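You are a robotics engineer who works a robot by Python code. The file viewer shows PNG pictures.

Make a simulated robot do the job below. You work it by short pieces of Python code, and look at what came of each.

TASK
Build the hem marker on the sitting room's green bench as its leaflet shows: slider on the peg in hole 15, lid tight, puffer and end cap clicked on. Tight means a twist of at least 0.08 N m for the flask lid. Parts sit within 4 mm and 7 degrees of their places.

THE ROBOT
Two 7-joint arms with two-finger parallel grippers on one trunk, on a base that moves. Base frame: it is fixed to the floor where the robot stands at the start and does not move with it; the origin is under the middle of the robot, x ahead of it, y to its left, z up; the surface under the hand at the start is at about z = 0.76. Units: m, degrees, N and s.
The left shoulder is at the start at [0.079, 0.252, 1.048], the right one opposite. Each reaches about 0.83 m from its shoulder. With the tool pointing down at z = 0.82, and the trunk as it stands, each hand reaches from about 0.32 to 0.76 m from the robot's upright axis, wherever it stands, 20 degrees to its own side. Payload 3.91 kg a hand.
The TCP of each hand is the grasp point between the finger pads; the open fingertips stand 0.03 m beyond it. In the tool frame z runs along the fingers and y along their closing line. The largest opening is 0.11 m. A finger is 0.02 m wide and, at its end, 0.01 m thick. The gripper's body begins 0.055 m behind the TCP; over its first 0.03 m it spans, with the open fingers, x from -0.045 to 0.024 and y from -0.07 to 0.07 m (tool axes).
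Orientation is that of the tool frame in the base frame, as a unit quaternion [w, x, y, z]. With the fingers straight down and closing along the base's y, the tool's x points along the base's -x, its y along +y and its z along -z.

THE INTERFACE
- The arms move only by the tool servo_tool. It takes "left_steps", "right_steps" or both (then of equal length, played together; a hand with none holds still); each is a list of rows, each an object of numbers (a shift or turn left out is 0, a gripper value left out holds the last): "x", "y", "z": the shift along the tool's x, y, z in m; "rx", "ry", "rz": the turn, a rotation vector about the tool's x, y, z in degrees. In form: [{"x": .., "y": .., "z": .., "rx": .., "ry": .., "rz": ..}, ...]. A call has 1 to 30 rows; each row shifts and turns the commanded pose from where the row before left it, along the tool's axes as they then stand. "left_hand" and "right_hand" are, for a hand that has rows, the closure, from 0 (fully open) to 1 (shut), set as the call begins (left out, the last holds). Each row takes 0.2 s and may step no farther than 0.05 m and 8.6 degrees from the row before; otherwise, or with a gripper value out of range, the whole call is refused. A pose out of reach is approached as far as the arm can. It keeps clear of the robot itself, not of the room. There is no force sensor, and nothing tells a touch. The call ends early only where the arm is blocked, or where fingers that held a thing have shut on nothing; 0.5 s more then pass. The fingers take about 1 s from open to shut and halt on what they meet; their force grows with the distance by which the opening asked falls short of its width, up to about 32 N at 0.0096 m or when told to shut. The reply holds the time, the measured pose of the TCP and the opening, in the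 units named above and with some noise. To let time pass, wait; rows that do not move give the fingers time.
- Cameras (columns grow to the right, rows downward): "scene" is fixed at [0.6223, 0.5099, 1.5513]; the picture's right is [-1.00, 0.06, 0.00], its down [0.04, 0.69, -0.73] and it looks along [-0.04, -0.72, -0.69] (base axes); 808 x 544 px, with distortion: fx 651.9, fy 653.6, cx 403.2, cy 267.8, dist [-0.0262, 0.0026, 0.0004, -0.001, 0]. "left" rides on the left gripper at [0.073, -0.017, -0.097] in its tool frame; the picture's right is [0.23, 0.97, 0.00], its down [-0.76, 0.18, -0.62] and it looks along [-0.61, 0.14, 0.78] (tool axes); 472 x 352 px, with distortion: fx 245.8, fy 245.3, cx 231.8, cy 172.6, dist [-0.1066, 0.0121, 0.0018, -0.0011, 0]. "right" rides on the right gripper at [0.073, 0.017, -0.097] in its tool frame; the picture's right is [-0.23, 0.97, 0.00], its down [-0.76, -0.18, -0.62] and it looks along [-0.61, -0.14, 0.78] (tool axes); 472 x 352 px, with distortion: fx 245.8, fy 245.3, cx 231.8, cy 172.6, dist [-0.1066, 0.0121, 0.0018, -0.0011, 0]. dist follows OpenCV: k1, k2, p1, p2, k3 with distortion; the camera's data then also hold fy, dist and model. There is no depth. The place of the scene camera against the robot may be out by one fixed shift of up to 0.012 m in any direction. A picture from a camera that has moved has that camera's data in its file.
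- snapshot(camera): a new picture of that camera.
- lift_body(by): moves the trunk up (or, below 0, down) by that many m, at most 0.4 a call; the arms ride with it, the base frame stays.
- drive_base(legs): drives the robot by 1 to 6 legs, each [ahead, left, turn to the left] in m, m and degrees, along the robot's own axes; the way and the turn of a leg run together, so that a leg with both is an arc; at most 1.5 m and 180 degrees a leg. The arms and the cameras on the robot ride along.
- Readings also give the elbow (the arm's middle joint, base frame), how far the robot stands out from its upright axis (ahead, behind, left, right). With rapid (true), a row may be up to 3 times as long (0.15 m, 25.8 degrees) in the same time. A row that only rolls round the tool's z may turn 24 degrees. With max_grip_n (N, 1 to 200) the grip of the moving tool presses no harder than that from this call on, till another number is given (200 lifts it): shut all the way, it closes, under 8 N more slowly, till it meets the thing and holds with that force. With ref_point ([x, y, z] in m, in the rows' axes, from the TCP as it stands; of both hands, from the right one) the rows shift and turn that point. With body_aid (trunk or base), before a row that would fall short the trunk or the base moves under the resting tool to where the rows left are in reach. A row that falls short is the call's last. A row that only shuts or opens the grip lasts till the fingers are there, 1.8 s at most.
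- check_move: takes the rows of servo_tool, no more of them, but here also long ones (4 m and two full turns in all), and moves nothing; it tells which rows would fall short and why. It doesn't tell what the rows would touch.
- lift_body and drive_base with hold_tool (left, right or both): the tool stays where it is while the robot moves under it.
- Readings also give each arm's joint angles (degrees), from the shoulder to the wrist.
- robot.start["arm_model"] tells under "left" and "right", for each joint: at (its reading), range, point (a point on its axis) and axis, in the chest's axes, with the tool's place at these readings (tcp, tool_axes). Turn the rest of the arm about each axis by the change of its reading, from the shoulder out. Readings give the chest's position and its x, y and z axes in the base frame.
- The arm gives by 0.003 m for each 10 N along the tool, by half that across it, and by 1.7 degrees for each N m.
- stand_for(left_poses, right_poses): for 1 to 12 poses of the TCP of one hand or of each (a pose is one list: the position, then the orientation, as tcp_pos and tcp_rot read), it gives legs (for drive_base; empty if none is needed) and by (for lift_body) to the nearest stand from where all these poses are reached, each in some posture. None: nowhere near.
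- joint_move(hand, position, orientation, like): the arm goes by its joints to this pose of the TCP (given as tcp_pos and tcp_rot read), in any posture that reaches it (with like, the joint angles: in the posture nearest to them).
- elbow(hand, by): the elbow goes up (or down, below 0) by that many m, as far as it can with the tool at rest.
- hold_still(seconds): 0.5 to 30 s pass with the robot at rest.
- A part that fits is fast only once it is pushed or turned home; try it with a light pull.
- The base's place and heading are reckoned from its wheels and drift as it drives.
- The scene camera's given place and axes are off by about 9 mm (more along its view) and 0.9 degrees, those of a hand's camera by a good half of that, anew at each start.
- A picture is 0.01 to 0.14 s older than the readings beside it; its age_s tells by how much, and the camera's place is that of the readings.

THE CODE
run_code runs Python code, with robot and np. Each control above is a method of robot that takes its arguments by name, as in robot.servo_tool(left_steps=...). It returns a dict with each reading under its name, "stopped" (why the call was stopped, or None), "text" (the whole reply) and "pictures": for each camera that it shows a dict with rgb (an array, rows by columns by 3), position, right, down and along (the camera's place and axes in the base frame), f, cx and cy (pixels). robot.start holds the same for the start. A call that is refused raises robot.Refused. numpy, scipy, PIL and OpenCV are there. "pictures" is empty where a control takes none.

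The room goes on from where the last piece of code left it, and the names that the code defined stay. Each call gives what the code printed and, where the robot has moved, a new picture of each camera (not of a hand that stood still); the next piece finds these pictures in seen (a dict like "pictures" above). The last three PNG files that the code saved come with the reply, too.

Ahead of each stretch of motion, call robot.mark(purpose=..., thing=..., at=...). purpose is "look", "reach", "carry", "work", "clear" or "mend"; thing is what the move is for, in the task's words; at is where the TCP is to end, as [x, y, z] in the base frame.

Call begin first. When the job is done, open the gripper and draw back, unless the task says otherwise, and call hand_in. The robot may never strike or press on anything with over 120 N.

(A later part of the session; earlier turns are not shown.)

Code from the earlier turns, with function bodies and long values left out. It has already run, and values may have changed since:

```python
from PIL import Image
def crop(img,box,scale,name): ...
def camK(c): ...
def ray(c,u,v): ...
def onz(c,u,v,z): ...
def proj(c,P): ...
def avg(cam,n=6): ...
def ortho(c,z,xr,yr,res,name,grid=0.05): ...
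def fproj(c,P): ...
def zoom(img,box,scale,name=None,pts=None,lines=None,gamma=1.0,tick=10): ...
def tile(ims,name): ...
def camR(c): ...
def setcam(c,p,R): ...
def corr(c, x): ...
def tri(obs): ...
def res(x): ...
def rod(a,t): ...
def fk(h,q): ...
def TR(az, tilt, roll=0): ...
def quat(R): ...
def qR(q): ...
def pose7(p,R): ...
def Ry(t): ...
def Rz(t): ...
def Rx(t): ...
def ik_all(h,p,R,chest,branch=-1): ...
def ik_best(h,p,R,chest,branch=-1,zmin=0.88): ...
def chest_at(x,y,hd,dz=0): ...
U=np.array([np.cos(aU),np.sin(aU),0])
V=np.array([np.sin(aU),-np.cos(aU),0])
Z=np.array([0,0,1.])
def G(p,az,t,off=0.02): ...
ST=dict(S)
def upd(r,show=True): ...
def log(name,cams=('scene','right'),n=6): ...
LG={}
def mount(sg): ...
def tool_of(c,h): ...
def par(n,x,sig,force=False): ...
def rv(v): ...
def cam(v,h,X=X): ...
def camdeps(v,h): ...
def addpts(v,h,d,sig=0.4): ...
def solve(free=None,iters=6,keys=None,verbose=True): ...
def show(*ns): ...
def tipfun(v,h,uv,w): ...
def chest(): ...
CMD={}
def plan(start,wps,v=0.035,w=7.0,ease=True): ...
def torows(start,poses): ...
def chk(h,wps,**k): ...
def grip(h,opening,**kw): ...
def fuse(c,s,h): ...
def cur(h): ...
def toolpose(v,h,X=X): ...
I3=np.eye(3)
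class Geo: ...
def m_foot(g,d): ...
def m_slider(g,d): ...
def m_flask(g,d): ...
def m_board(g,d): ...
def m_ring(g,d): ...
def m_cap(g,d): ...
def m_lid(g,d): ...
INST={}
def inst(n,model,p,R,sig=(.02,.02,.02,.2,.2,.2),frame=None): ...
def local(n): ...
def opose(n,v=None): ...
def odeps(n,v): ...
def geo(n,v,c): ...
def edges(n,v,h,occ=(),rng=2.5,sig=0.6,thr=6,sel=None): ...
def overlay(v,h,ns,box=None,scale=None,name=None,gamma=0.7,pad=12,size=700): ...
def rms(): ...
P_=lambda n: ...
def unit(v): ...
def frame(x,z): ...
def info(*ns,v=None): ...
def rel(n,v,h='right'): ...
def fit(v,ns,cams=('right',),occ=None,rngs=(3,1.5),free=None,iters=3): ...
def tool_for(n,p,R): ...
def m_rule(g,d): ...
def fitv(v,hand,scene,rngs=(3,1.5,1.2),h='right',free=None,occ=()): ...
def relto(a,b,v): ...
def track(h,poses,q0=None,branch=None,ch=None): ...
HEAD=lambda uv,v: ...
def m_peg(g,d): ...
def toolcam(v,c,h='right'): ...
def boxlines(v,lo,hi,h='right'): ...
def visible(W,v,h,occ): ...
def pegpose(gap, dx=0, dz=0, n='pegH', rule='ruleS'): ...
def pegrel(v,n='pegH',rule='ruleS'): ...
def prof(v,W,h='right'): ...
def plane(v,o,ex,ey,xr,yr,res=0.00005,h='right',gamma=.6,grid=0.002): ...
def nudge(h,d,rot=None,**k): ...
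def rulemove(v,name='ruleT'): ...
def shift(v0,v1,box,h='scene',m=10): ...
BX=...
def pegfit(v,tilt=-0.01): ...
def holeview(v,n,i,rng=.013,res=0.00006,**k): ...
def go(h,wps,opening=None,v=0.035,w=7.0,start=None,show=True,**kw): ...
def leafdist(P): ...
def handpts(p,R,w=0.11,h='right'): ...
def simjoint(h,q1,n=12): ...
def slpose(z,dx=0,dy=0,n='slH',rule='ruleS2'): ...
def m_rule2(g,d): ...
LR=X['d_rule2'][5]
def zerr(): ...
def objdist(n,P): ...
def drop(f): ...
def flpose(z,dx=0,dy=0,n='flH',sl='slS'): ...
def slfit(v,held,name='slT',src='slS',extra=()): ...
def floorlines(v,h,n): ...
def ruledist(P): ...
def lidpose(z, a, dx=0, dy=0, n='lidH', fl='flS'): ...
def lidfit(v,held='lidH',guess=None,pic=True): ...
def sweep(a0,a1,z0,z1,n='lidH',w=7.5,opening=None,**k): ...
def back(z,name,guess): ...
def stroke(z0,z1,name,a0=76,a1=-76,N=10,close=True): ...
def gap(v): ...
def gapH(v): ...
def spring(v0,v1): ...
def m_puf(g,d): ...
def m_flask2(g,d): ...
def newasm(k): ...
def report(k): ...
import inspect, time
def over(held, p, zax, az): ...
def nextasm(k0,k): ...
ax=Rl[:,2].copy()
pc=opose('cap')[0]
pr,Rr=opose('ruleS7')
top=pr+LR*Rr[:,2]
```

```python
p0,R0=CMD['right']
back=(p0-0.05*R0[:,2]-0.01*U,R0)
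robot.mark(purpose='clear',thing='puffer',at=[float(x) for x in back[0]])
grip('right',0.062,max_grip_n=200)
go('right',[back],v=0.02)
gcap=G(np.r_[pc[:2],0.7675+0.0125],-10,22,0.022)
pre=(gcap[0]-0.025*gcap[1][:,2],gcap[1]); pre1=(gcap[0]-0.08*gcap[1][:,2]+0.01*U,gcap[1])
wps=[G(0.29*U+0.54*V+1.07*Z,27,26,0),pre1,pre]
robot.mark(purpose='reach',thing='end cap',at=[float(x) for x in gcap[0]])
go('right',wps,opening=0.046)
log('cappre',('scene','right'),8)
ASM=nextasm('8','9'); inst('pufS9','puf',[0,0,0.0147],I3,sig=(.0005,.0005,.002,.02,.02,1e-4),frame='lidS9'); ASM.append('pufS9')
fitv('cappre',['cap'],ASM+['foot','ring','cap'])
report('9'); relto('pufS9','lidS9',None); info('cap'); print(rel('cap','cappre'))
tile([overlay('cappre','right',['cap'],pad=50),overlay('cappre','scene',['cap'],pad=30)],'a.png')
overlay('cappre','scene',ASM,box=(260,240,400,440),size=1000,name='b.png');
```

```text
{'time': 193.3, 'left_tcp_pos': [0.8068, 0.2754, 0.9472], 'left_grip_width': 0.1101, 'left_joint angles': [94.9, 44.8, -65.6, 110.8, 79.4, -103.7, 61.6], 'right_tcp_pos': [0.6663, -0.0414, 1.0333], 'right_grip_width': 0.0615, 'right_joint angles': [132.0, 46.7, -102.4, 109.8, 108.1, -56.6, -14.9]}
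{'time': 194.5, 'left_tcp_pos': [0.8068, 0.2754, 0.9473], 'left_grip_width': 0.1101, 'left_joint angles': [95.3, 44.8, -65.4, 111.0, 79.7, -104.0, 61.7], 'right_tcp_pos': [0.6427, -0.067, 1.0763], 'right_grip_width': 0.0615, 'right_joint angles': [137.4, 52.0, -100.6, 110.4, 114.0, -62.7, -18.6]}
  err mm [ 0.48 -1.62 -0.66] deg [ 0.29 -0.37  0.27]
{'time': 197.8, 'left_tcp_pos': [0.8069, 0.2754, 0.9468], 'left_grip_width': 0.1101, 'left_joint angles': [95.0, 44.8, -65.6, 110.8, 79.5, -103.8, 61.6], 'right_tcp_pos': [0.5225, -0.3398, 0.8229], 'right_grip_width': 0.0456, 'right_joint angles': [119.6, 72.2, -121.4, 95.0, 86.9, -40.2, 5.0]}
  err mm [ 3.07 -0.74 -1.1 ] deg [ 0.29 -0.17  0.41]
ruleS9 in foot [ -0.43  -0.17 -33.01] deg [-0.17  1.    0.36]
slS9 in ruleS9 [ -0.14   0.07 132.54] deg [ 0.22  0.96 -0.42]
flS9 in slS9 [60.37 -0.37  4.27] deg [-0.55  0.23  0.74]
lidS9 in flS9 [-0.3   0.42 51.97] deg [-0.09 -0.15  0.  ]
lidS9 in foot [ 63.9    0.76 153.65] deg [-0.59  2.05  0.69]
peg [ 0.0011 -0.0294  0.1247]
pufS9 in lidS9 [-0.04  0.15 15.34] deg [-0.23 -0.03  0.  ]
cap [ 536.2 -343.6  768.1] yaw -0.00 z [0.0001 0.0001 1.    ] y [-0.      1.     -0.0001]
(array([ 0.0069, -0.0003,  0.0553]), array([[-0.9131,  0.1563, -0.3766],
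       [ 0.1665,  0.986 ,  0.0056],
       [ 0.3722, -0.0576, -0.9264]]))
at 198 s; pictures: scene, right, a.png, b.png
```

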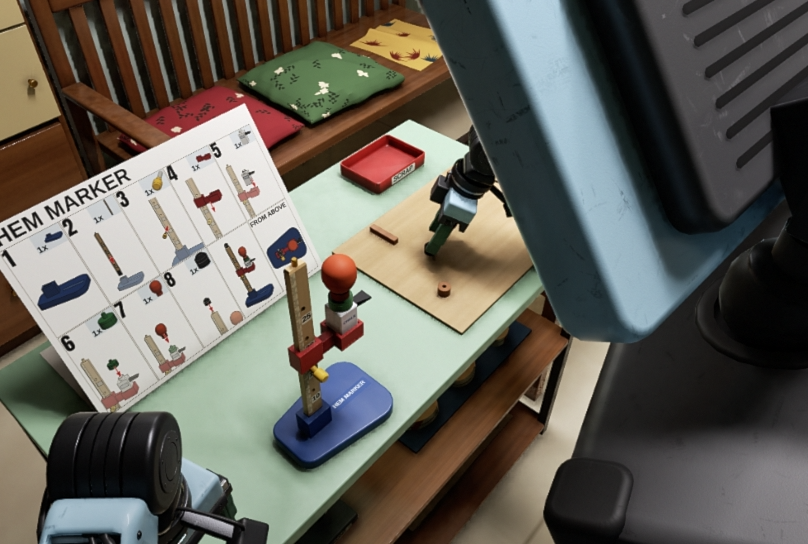

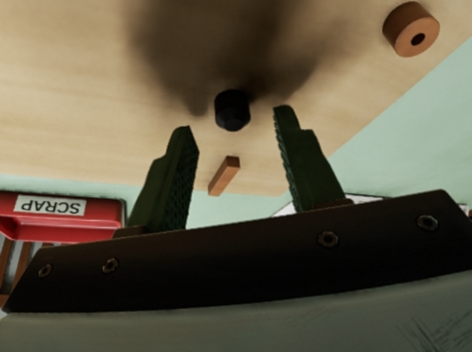

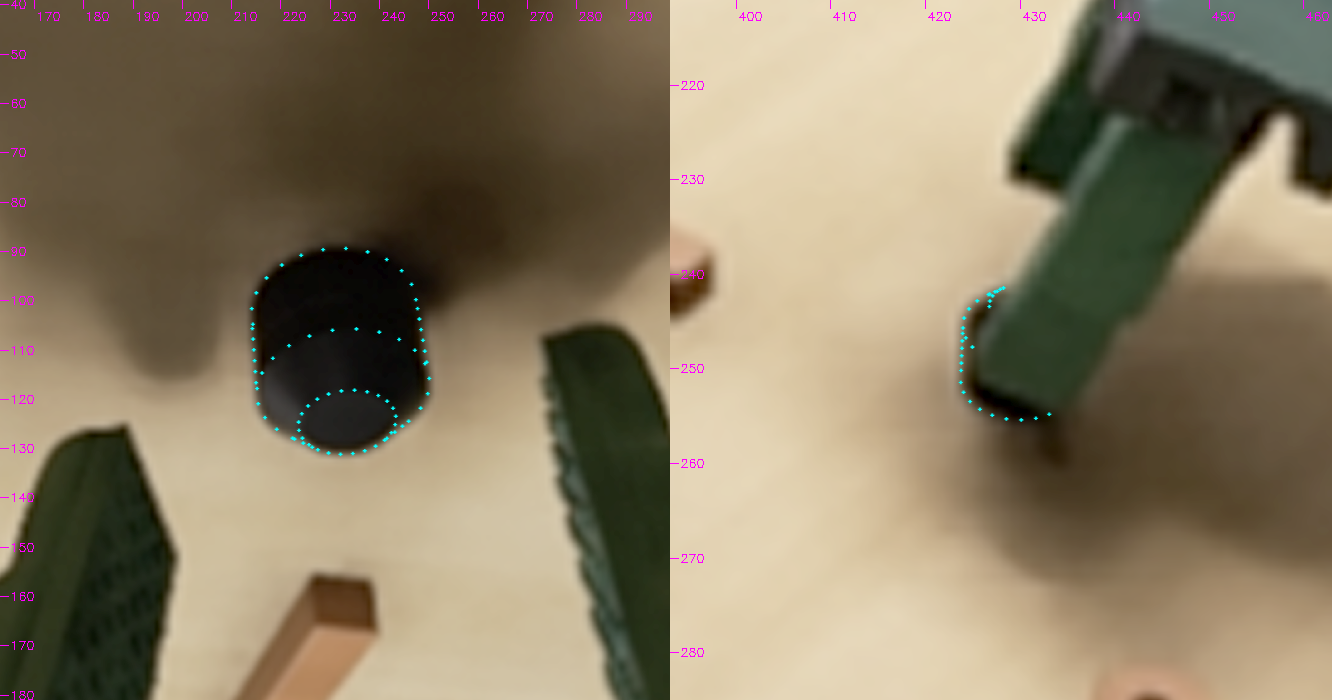

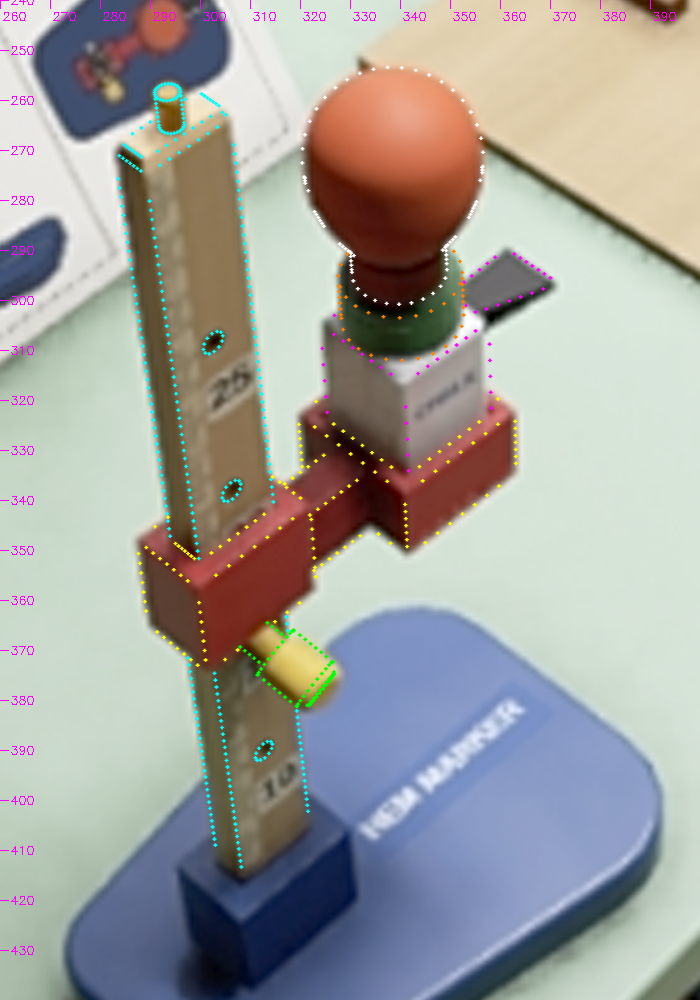

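```python
show('d_peg','d_slider','d_rule2')
print([k for k in LG])
print([(n,np.round(local(n)[0]*1000,1)) for n in INST if n.startswith('peg')])
vs=[k for k in LG if 'scene' in LG[k]]
i0=[i for i,k in enumerate(vs) if k.startswith('sl')][0]
sel=vs[i0:]; sel=[sel[i] for i in np.linspace(0,len(sel)-1,10).round().astype(int)]; print(sel)
ims=[zoom(LG[v]['scene']['rgb'],(290,350,340,395),7,gamma=0.7) for v in sel]
Image.fromarray(np.vstack([np.hstack(ims[:5]),np.hstack(ims[5:])])).save('a.png')
```

```text
d_peg [ 6.8 14.3  4.3 25.   2.4 48.6  4.7  2.1] +- [0.  0.1 0.1 0.2 0.1 0.3 0.1 0.1]
d_slider [35.5 21.6 31.1 24.4  9.9 59.8 38.2 30.4 -0.  23.  11.9  0.2 20.8] +- [0.1 0.1 0.1 0.1 0.1 0.1 0.  0.1 0.1 0.1 0.1 0.1 0.1]
d_rule2 [ 23.7  10.   33.5  79.2   2.9 291.8   2.7   9.3   2.9   1. ] +- [0.  0.  0.2 0.1 0.  0.2 0.  0.1 0.1 0.1]
['start', 'stand', 'mid1', 'rulepre', 'rulegrasp', 'rulelift', 'ruleapp', 'ruleover', 'rulein1', 'rulein2', 'rulepull', 'rulein3', 'ruleback', 'pegpre', 'peggrasp', 'pegheld', 'peglift', 'pegapp', 'pegover', 'pegover2', 'pegin1', 'pegin2', 'pegin3', 'pegin4', 'pegin5', 'pegin6', 'pegin7', 'pegback', 'slpre', 'slpre2', 'slgrasp', 'slapp', 'slover', 'slmid', 'sllow', 'slseat', 'slback', 'flpre', 'flgrasp', 'flapp', 'flover', 'flin1', 'flin2', 'lidpre', 'lidgrasp', 'lidapp', 'lidover', 'lid1', 'lid2', 'lid3', 'lid4', 'lid5', 'lid6', 'lid7', 'lid8', 'lid9', 'lid10', 'lid11', 'lid12', 'lid13', 'lid14', 'lid15', 'lid16', 'pufpre', 'pufgrasp', 'pufheld', 'pufover', 'pufover2', 'pufon', 'pufpress', 'pufpress2', 'pufpull', 'pufpull2', 'pufset', 'cappre']
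[('peg', array([ 332.9, -296.8,  766. ])), ('pegH', array([ 9.9,  0. , 24.2])), ('pegS', array([ -0.1, -30.6, 128.6])), ('pegS3', array([  0.2, -30. , 127.3])), ('pegS4', array([  0.6, -29.7, 126.4])), ('pegS5', array([  0.7, -31.4, 125.5])), ('pegS6', array([  0.9, -29.6, 125.7])), ('pegS7', array([  1.1, -29.4, 125.3])), ('pegS8', array([  1. , -29.5, 124.9])), ('pegS9', array([  1.1, -29.4, 124.7]))]
['slpre', 'slmid', 'flgrasp', 'lidpre', 'lid3', 'lid7', 'lid12', 'pufpre', 'pufpress', 'cappre']
at 198 s; pictures: a.png
```

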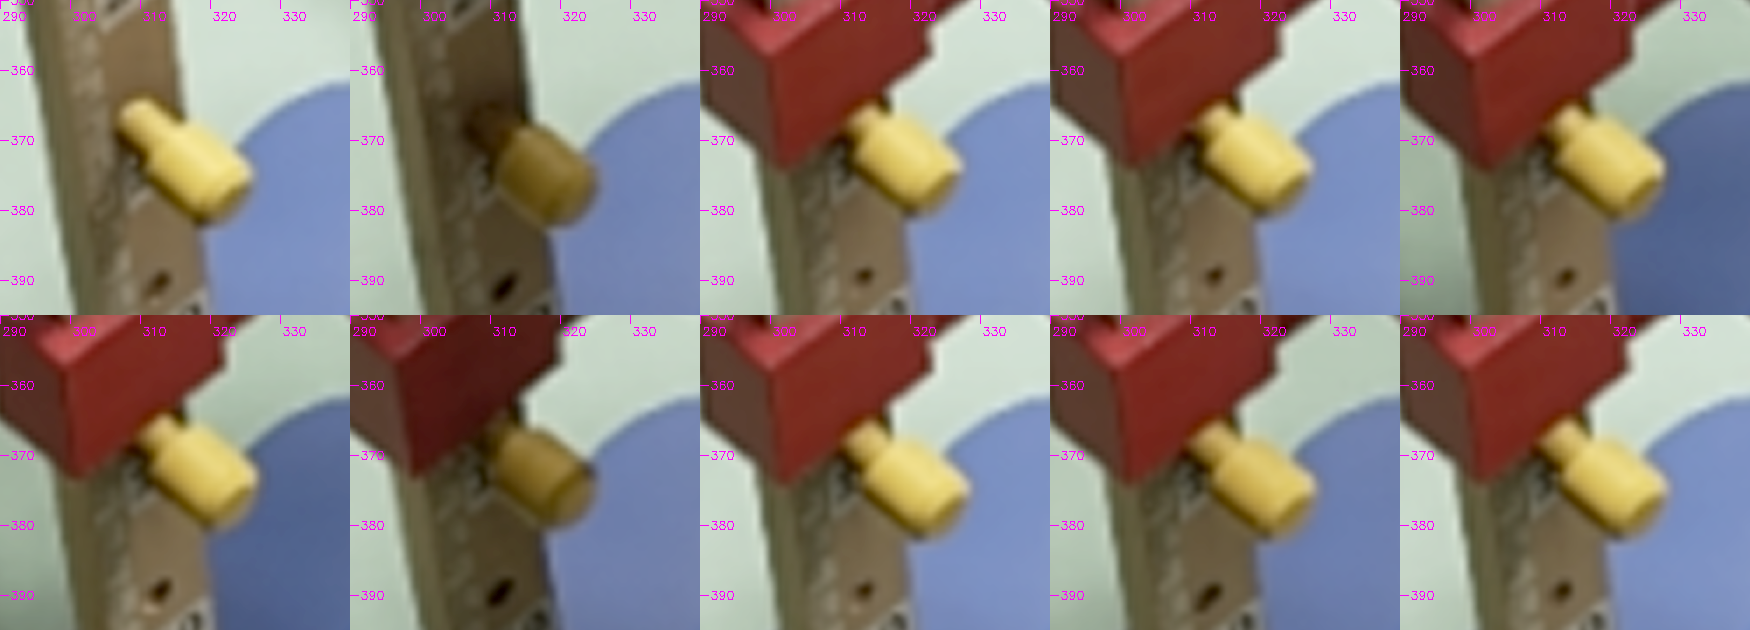

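```python
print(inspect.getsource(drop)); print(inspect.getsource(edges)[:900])
drop(lambda k: any(('pegS'+c) in k for c in '6789'))
R0p=local('pegS')[1]; print(R0p)
for k,vs_ in (('6',['pufover','pufover2']),('7',['pufon']),('8',['pufpress'])):
    inst('pegS'+k,'peg',[0.0003,-0.0328,0.127],R0p,sig=(.001,.003,.002,.08,1e-3,.05),frame='ruleS'+k)
    A=[n+'S'+k for n in('rule','sl','fl','peg','lid')]
    for v in vs_: fitv(v,['pegS'+k],['pegS'+k],occ=A,free=['o_pegS'+k],rngs=(3,2,1.5,1.2))
    p,R=local('pegS'+k); print(k,np.round(p*1000,2),R[:,2],np.degrees(np.arccos(R[1,2])))
tile([overlay('pufover','right',['pegS6','slS6','lidS6','flS6'],pad=20),overlay('pufover','scene',['pegS6','slS6'],pad=20)],'a.png')
```

```text
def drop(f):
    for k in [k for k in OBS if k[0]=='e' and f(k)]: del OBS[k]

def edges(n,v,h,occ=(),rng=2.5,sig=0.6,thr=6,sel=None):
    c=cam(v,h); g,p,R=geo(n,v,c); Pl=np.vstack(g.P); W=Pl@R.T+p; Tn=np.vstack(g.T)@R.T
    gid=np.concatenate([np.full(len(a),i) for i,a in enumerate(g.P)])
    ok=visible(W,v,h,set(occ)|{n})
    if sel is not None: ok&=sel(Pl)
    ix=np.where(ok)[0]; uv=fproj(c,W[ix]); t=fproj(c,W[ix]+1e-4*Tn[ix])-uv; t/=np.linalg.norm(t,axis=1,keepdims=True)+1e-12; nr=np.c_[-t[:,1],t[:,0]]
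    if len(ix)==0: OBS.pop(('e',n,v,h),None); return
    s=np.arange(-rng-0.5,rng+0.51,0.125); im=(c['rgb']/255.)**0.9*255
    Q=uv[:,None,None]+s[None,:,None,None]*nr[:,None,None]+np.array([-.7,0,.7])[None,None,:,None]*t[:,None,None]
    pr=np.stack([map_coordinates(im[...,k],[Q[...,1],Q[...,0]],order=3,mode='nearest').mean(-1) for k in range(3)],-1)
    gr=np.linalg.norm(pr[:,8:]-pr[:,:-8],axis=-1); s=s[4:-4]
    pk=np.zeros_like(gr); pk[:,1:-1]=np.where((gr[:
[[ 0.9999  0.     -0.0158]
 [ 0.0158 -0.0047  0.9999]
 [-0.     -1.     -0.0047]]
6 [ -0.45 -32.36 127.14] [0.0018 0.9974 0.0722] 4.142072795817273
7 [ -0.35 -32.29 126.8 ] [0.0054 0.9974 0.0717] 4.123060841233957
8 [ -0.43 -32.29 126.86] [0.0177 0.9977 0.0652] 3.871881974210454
at 198 s; pictures: a.png
```

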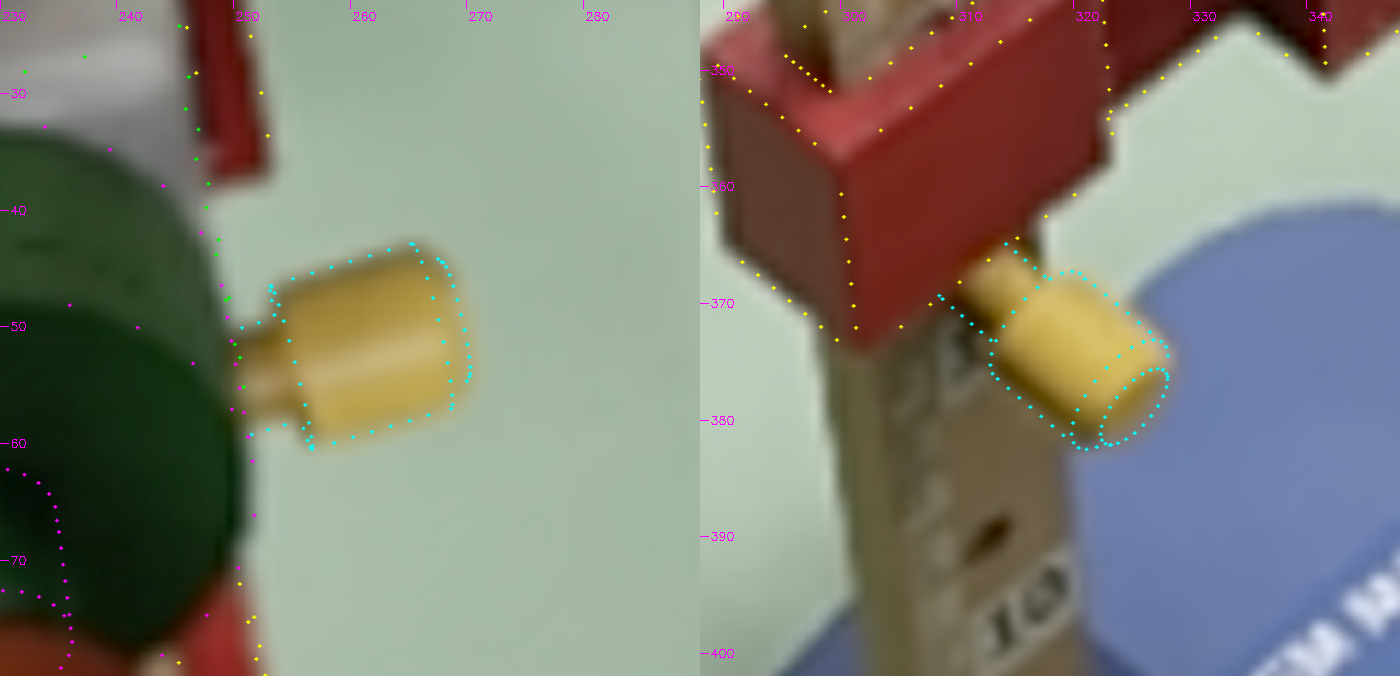

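```python
pc=opose('cap')[0]
gcap=G(np.r_[pc[:2],0.7678+0.0125],-10,22,0.022)
go('right',[gcap],start=toolpose('cappre','right'),opening=0.036,v=0.01)
log('capgrasp',('right',),6)
fitv('capgrasp',['cap'],[],rngs=(4,2,1.2))
print(rel('cap','capgrasp'))
overlay('capgrasp','right',['cap'],pad=50,name='a.png');
```

```text
{'time': 198.8, 'left_tcp_pos': [0.8069, 0.2753, 0.9472], 'left_grip_width': 0.1101, 'left_joint angles': [95.0, 44.8, -65.5, 110.9, 79.5, -103.8, 61.6], 'right_tcp_pos': [0.5277, -0.3413, 0.801], 'right_grip_width': 0.0356, 'right_joint angles': [116.4, 69.8, -121.4, 92.4, 86.5, -37.1, 6.0]}
  err mm [-1.02  0.15  0.41] deg [ 0.27 -0.28 -0.12]
(array([ 0.0036, -0.0005,  0.0335]), array([[-0.9109,  0.1647, -0.3784],
       [ 0.1756,  0.9844,  0.0056],
       [ 0.3734, -0.0613, -0.9256]]))
at 199 s; pictures: scene, right, a.png
```

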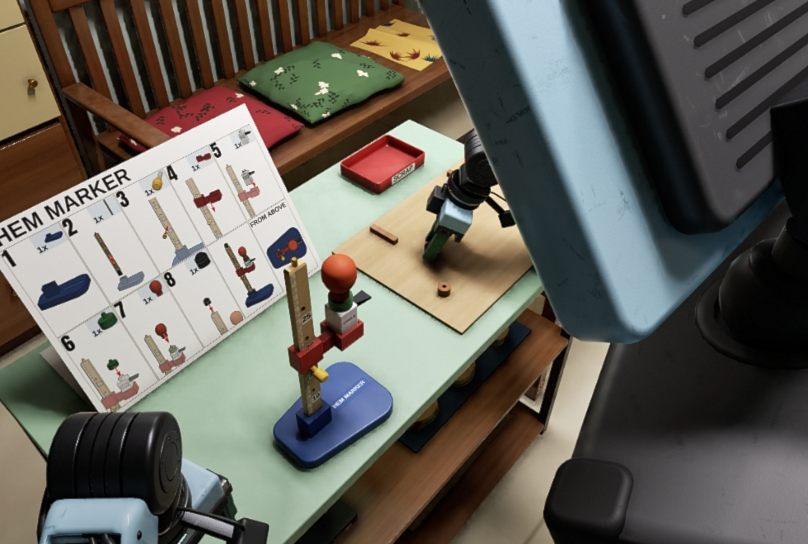

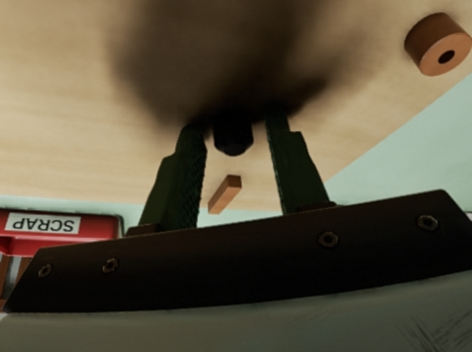

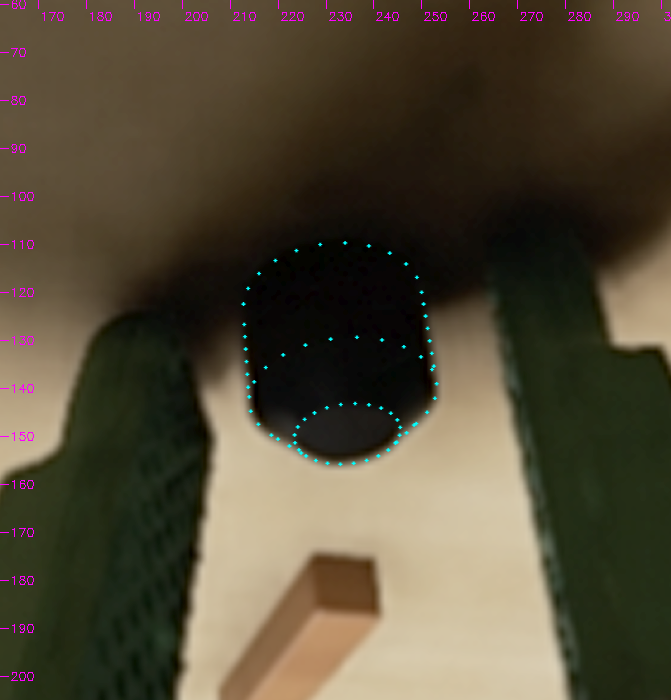

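```python
r=grip('right',0.0,max_grip_n=28)
assert 0.016<ST['right_grip_width']<0.023
REST=['foot','board','ring']
p,R=rel('cap','capgrasp'); p[1]=0
inst('capH','cap',p,R,sig=(.0015,.0005,.0015,.02,.03,.02),frame='right')
pr,Rr=opose('ruleS9'); ax=Rr[:,2].copy(); top=pr+LR*ax
az=10
T=over('capH',top+0.020*ax,ax,az); T1=over('capH',top+0.042*ax-0.02*U,ax,az); Tf=over('capH',top,ax,az)
p0,R0=CMD['right']
wps=[(p0+[0,0,0.04],R0),G(0.22*U+0.585*V+1.01*Z,-3,22,0),G(0.36*U+0.54*V+1.13*Z,5,22,0),T1,T]
print(np.array([[p@U,p@V,p[2]] for p,R in wps]))
print('clear of puffer',min(objdist('pufS9',handpts(p,R,0.02)) for p,R in plan(CMD['right'],wps,v=0.01)))
robot.mark(purpose='carry',thing='end cap',at=[float(x) for x in Tf[0]])
go('right',wps)
log('capover',('scene','right'),8)
inst('pegS9','peg',*local('pegS8'),sig=(.001,.002,.002,.05,1e-3,.05),frame='ruleS9')
fitv('capover',['capH']+ASM+['foot'],['capH']+ASM+REST)
report('9'); relto('capH','ruleS9','capover'); print(local('capH')[0],local('capH')[1][:,2])
tile([overlay('capover','right',['capH']+ASM,pad=60),overlay('capover','scene',['capH']+ASM,pad=35)],'a.png')
```

```text
{'time': 199.8, 'left_tcp_pos': [0.8069, 0.2754, 0.9471], 'left_grip_width': 0.1101, 'left_joint angles': [95.0, 44.8, -65.5, 110.9, 79.5, -103.8, 61.6], 'right_tcp_pos': [0.5289, -0.342, 0.7999], 'right_grip_width': 0.0209, 'right_joint angles': [116.4, 69.7, -121.5, 92.8, 85.4, -37.1, 7.0]}
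[[0.1115 0.6193 0.8407]
 [0.22   0.585  1.01  ]
 [0.36   0.54   1.13  ]
 [0.4662 0.5094 1.1468]
 [0.4866 0.5093 1.1248]]
clear of puffer 0.06520137563815134
{'time': 203.8, 'left_tcp_pos': [0.8069, 0.2751, 0.9471], 'left_grip_width': 0.1101, 'left_joint angles': [95.2, 44.8, -65.5, 110.9, 79.6, -104.0, 61.7], 'right_tcp_pos': [0.7047, 0.0054, 1.1229], 'right_grip_width': 0.0209, 'right_joint angles': [146.0, 30.3, -101.5, 103.3, 104.2, -68.8, 34.1]}
  err mm [ 0.94 -1.45 -1.47] deg [-0.27  0.08 -0.17]
ruleS9 in foot [ -0.4   -0.18 -33.1 ] deg [-0.19  0.99  0.09]
slS9 in ruleS9 [ -0.1    0.22 132.53] deg [ 0.3   0.9  -0.27]
flS9 in slS9 [60.35 -0.35  4.23] deg [-0.61  0.31  0.83]
lidS9 in flS9 [-0.32  0.44 51.97] deg [-0.1  -0.15  0.  ]
lidS9 in foot [ 63.92   0.8  153.58] deg [-0.58  2.05  0.65]
peg [-0.0003 -0.0322  0.1269]
capH in ruleS9 [  2.25   1.16 310.8 ] deg [ -1.15   0.18 154.01]
[ 0.0048 -0.0002  0.033 ] [-0.3898  0.0046 -0.9209]
at 204 s; pictures: scene, right, a.png
```

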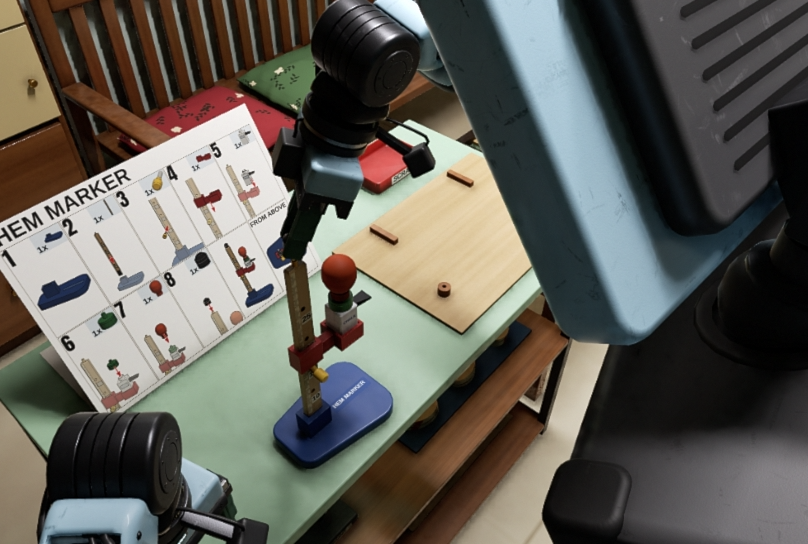

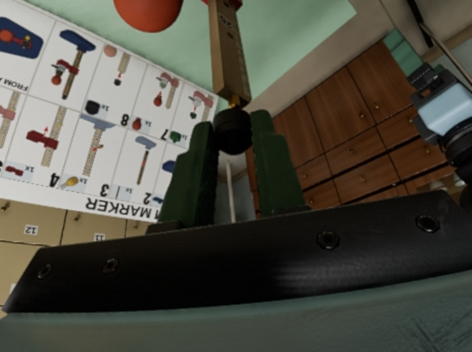

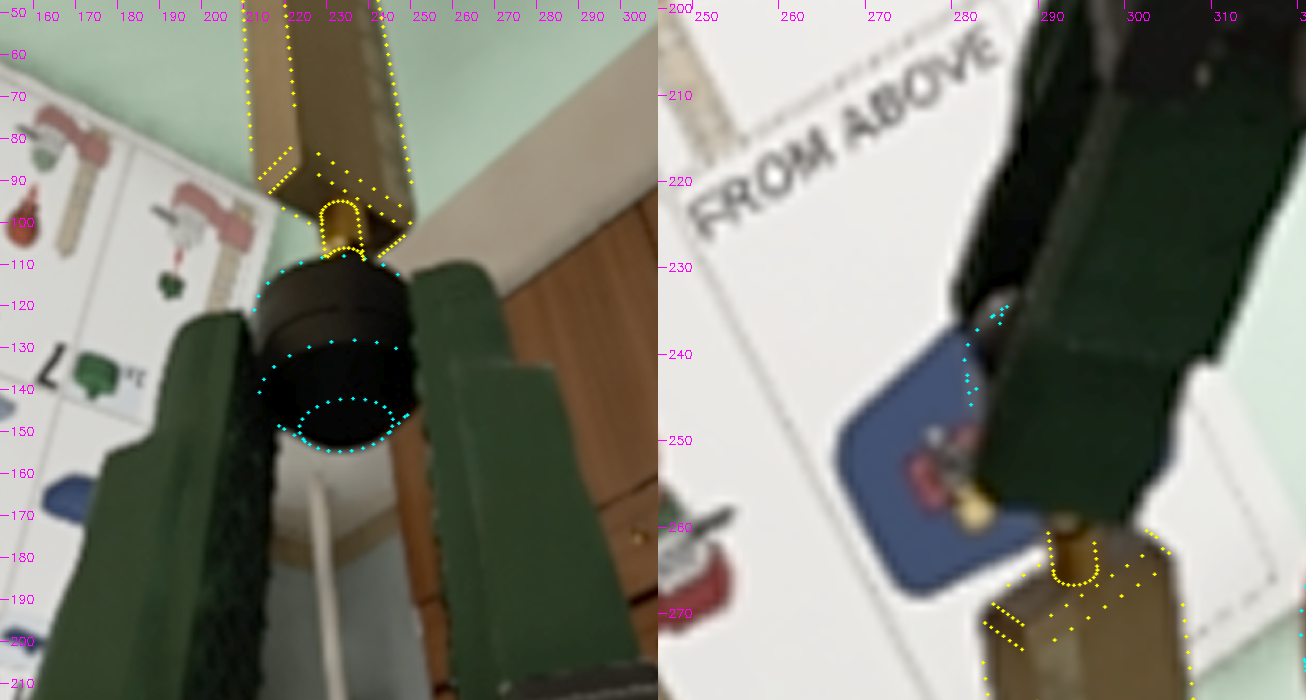

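```python
pr,Rr=opose('ruleS9'); ax=Rr[:,2].copy(); top=pr+LR*ax
T=over('capH',top+0.012*ax,ax,az)
go('right',[T],start=toolpose('capover','right'),v=0.004)
log('capover2',('scene','right'),8)
fitv('capover2',['capH']+ASM+['foot'],['capH']+ASM+REST)
relto('ruleS9','foot',None); relto('capH','ruleS9','capover2'); print(local('capH')[0],local('capH')[1][:,2]); show('o_capH')
tile([overlay('capover2','right',['capH']+ASM,pad=45),overlay('capover2','scene',['capH']+ASM,pad=35)],'a.png')
```

```text
{'time': 204.8, 'left_tcp_pos': [0.8068, 0.2753, 0.9472], 'left_grip_width': 0.1101, 'left_joint angles': [95.2, 44.8, -65.5, 110.9, 79.6, -104.0, 61.7], 'right_tcp_pos': [0.7052, 0.0081, 1.1169], 'right_grip_width': 0.0209, 'right_joint angles': [145.2, 30.8, -101.7, 104.9, 102.4, -67.1, 35.6]}
  err mm [-0.18  1.16 -0.58] deg [ 0.17 -0.28 -0.12]
ruleS9 in foot [ -0.42  -0.21 -33.13] deg [-0.2   1.    0.15]
capH in ruleS9 [ -0.23  -1.19 303.62] deg [  0.27   0.02 153.95]
[ 0.005  -0.0001  0.0327] [-0.3921  0.0046 -0.9199]
o_capH [ 1.4 -0.1 -0.8 -1.  14.8  0.4] +- [ 0.3  0.2  0.4 16.9 16.3 19.5]
at 205 s; pictures: scene, right, a.png
```

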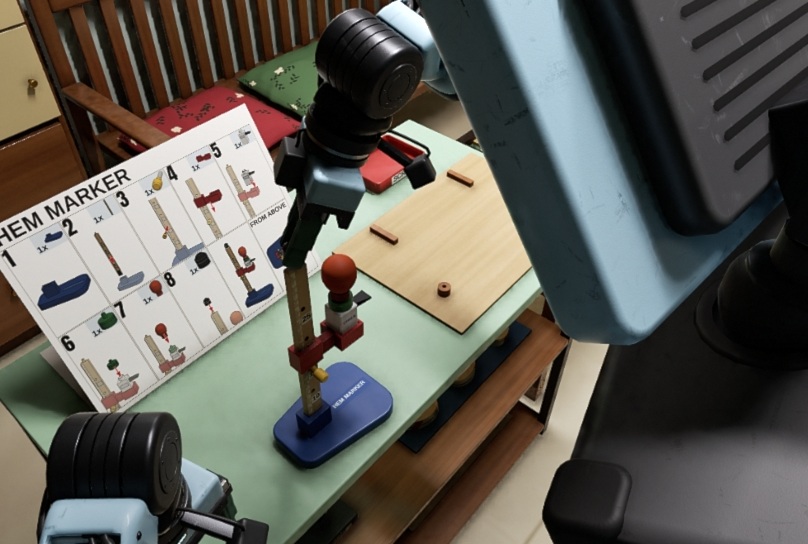

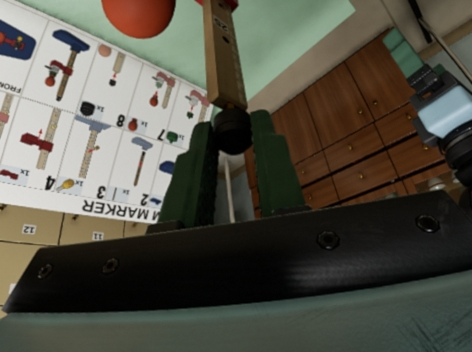

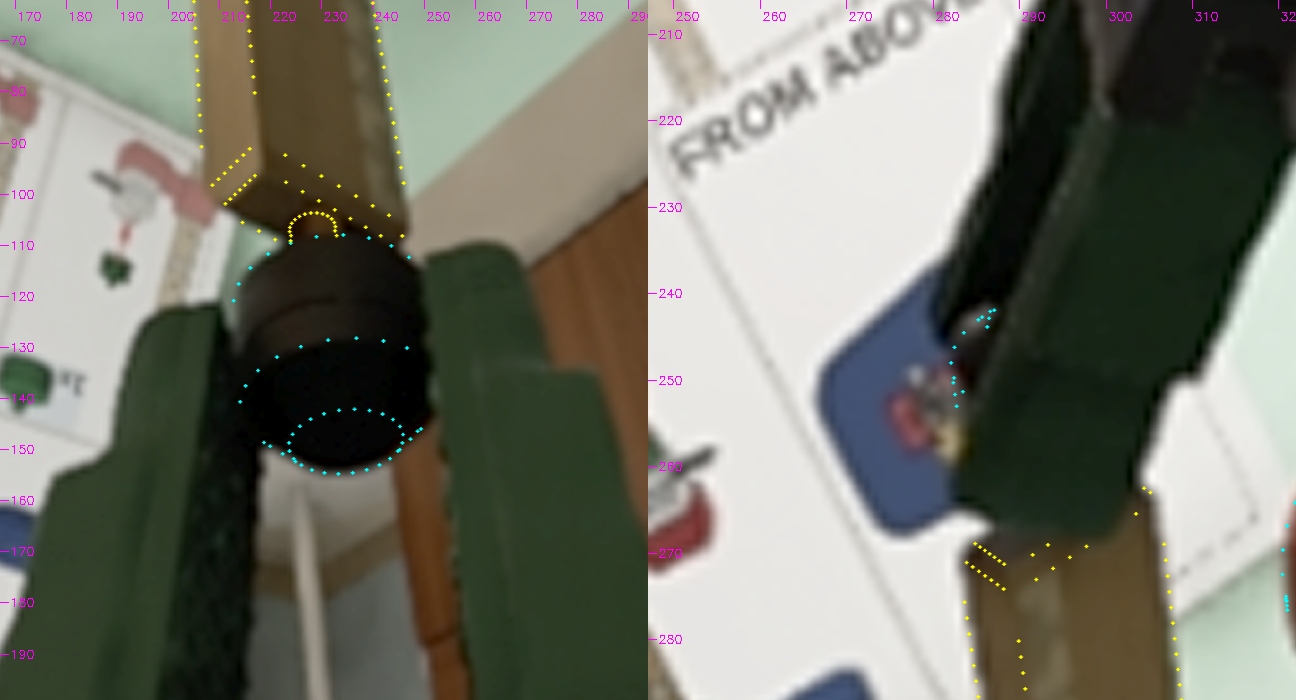

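```python
pr,Rr=opose('ruleS9'); ax=Rr[:,2].copy(); top=pr+LR*ax
T1=over('capH',top+0.0105*ax,ax,az); T2=over('capH',top+0.003*ax,ax,az)
go('right',[T1,T2],start=toolpose('capover2','right'),v=0.0018)
log('capon',('scene','right'),8)
def nextasm2(k0,k):
    A=nextasm(k0,k); inst('pufS'+k,'puf',*local('pufS'+k0),sig=(.0002,.0002,.0005,.005,.005,1e-4),frame='lidS'+k); return A+['pufS'+k]
ASM=nextasm2('9','10')
inst('capH2','cap',*local('capH'),sig=(.0005,.0002,.0005,.01,.02,.01),frame='right')
fitv('capon',['capH2']+ASM+['foot'],['capH2']+ASM+REST)
relto('ruleS10','foot',None); relto('capH2','ruleS10','capon'); print(local('capH2')[0],local('capH2')[1][:,2])
tile([overlay('capon','right',['capH2']+ASM,pad=45),overlay('capon','scene',['capH2']+ASM,pad=35)],'a.png')
```

```text
{'time': 206.4, 'left_tcp_pos': [0.8068, 0.2753, 0.9472], 'left_grip_width': 0.1101, 'left_joint angles': [95.2, 44.8, -65.5, 110.9, 79.6, -104.0, 61.7], 'right_tcp_pos': [0.7071, 0.0081, 1.108], 'right_grip_width': 0.0209, 'right_joint angles': [144.4, 30.6, -102.1, 105.0, 101.5, -66.4, 35.9]}
  err mm [1.26 0.74 0.82] deg [ 0.16 -0.14 -0.11]
ruleS10 in foot [ -0.36  -0.2  -33.26] deg [-0.27  0.73  0.38]
capH2 in ruleS10 [  0.03  -0.2  295.86] deg [  0.47   0.02 153.74]
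[ 0.0052 -0.      0.0326] [-0.3948  0.0056 -0.9188]
at 206 s; pictures: scene, right, a.png
```

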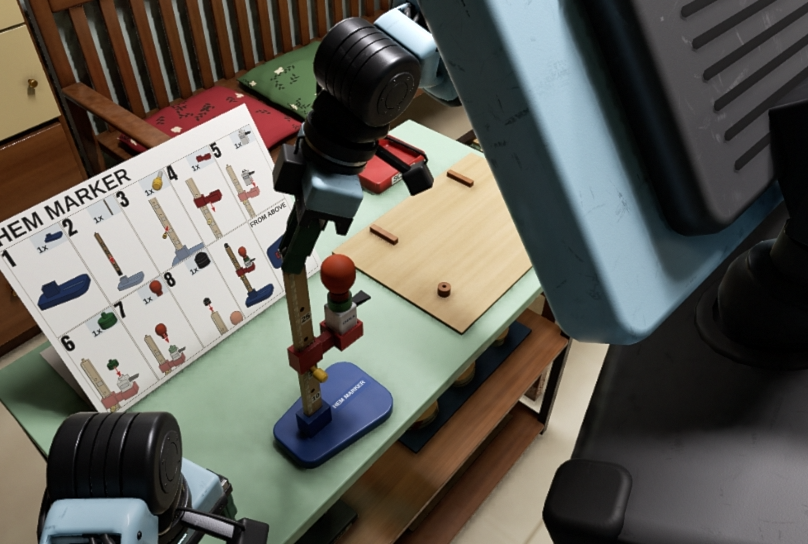

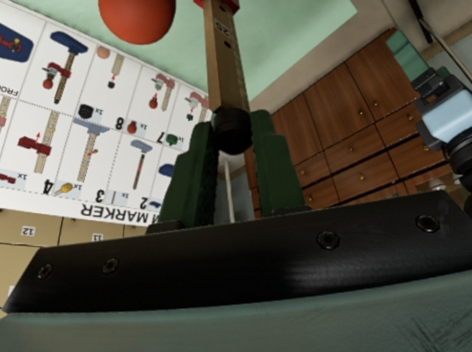

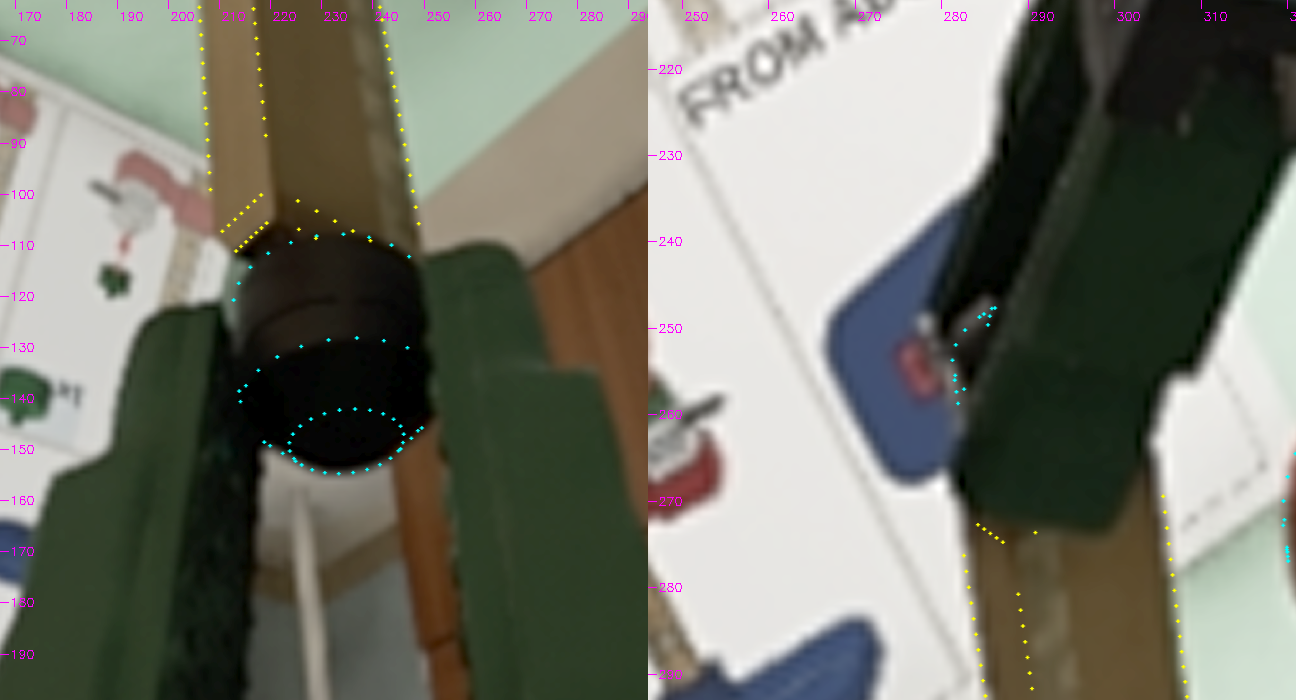

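```python
robot.mark(purpose='work',thing='end cap',at=[float(x) for x in CMD['right'][0]-0.003*ax])
nudge('right',-0.0088*ax,v=0.0015)
log('cappress',('scene','right'),8)
ASM=nextasm2('10','11')
inst('capH3','cap',*local('capH2'),sig=(.001,.0002,.001,.01,.04,.01),frame='right')
fitv('cappress',['capH3']+ASM+['foot'],['capH3']+ASM+REST)
relto('ruleS11','foot',None); relto('capH3','ruleS11','cappress'); print(local('capH3')[0],local('capH3')[1][:,2])
print('tool moved',(toolpose('cappress','right')[0]-toolpose('capon','right')[0])*1000,'foot',shift('capon','cappress',BX['footL']))
BX['ruleH']=(198,12,245,50)
print(shift('capon','cappress',BX['ruleH'],'right'))
tile([overlay('cappress','right',['capH3']+ASM,pad=45),overlay('cappress','scene',['capH3']+ASM,pad=35)],'a.png')
```

```text
{'time': 208.0, 'left_tcp_pos': [0.8064, 0.2749, 0.9466], 'left_grip_width': 0.1101, 'left_joint angles': [95.1, 44.8, -65.5, 110.9, 79.6, -103.9, 61.7], 'right_tcp_pos': [0.7053, 0.0089, 1.1054], 'right_grip_width': 0.0209, 'right_joint angles': [144.1, 30.8, -102.1, 105.5, 101.0, -66.3, 36.3]}
  err mm [-0.6   1.    6.56] deg [ 0.1  -0.17 -0.17]
ruleS11 in foot [ -0.34  -0.16 -33.35] deg [0.05 0.86 0.2 ]
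capH3 in ruleS11 [  0.48  -0.39 292.94] deg [ -0.18   0.46 153.85]
[0.0053 0.0001 0.0324] [-0.3994  0.0065 -0.9168]
tool moved [-1.8162  0.5169 -3.1689] foot [ 0.01 -0.03  1.  ]
[0.42 2.74 1.  ]
at 208 s; pictures: scene, a.png
```

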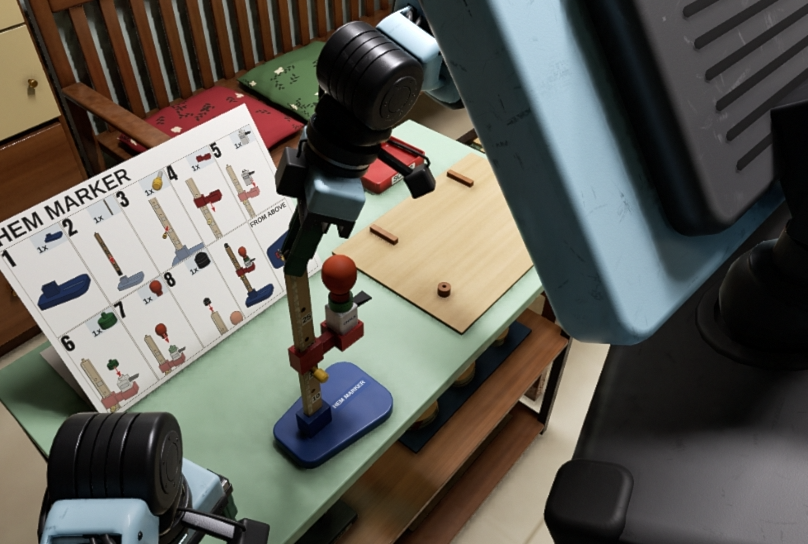

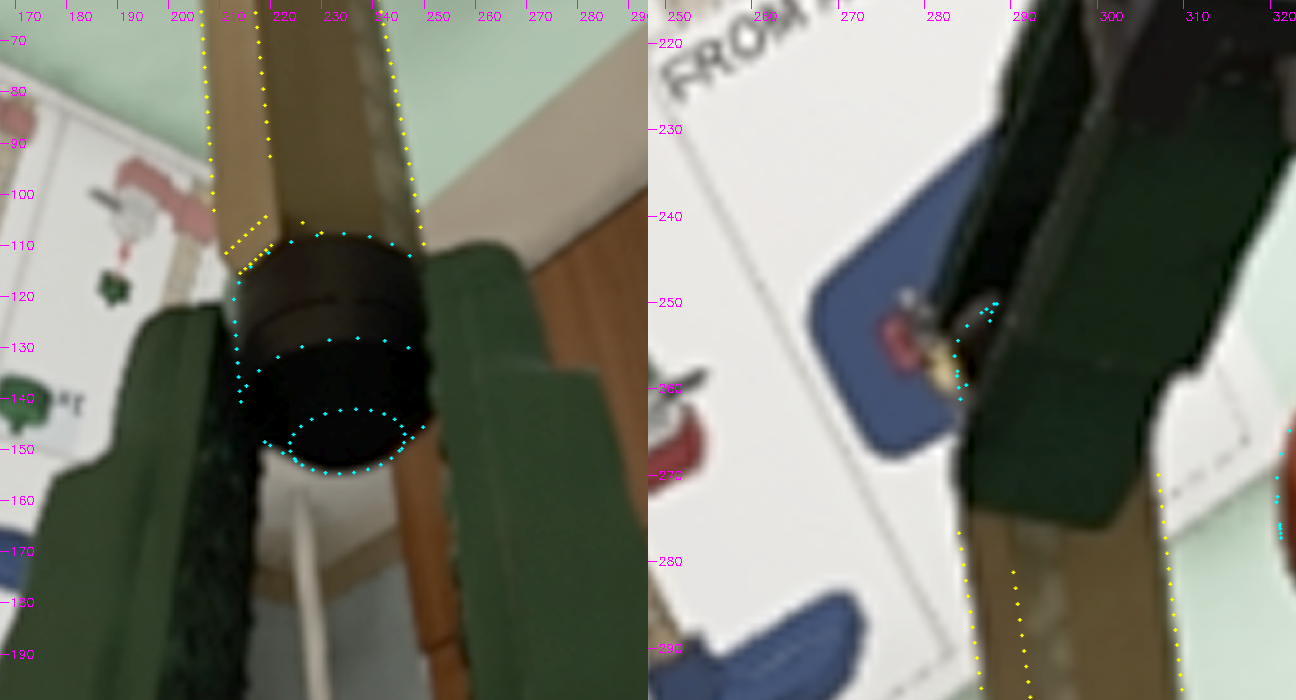

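```python
nudge('right',0.0105*ax,v=0.0025)
log('cappull',('scene','right'),8)
a,b='cappress','cappull'
print('tool moved',(toolpose(b,'right')[0]-toolpose(a,'right')[0])*1000,'foot',shift(a,b,BX['footL']))
print('rule in hand cam',shift(a,b,BX['ruleH'],'right'),'cap',shift(a,b,(205,100,255,158),'right'),'slider scene',shift(a,b,(285,345,310,375)),'rule',shift(a,b,(292,300,316,330)),'peg',shift(a,b,(310,365,332,385)))
tile([zoom(LG[v]['right']['rgb'],(180,0,280,165),5,gamma=0.6) for v in('capon','cappress','cappull')],'a.png')
```

```text
{'time': 209.5, 'left_tcp_pos': [0.8076, 0.2748, 0.948], 'left_grip_width': 0.1101, 'left_joint angles': [95.2, 44.8, -65.4, 110.9, 79.6, -104.0, 61.7], 'right_tcp_pos': [0.7051, 0.0084, 1.1102], 'right_grip_width': 0.0209, 'right_joint angles': [144.3, 30.6, -101.6, 104.8, 101.8, -67.4, 35.7]}
  err mm [-0.59  0.52  0.57] deg [-0.03  0.37 -0.18]
tool moved [ 0.0831 -0.7247  4.5985] foot [-0.01  0.06  1.  ]
rule in hand cam [0.81 1.2  1.  ] cap [ 0.17 -0.01  1.  ] slider scene [-0.45 -2.45  1.  ] rule [-0.46 -3.05  0.99] peg [ 0.04 -1.86  0.97]
at 210 s; pictures: scene, right, a.png
```

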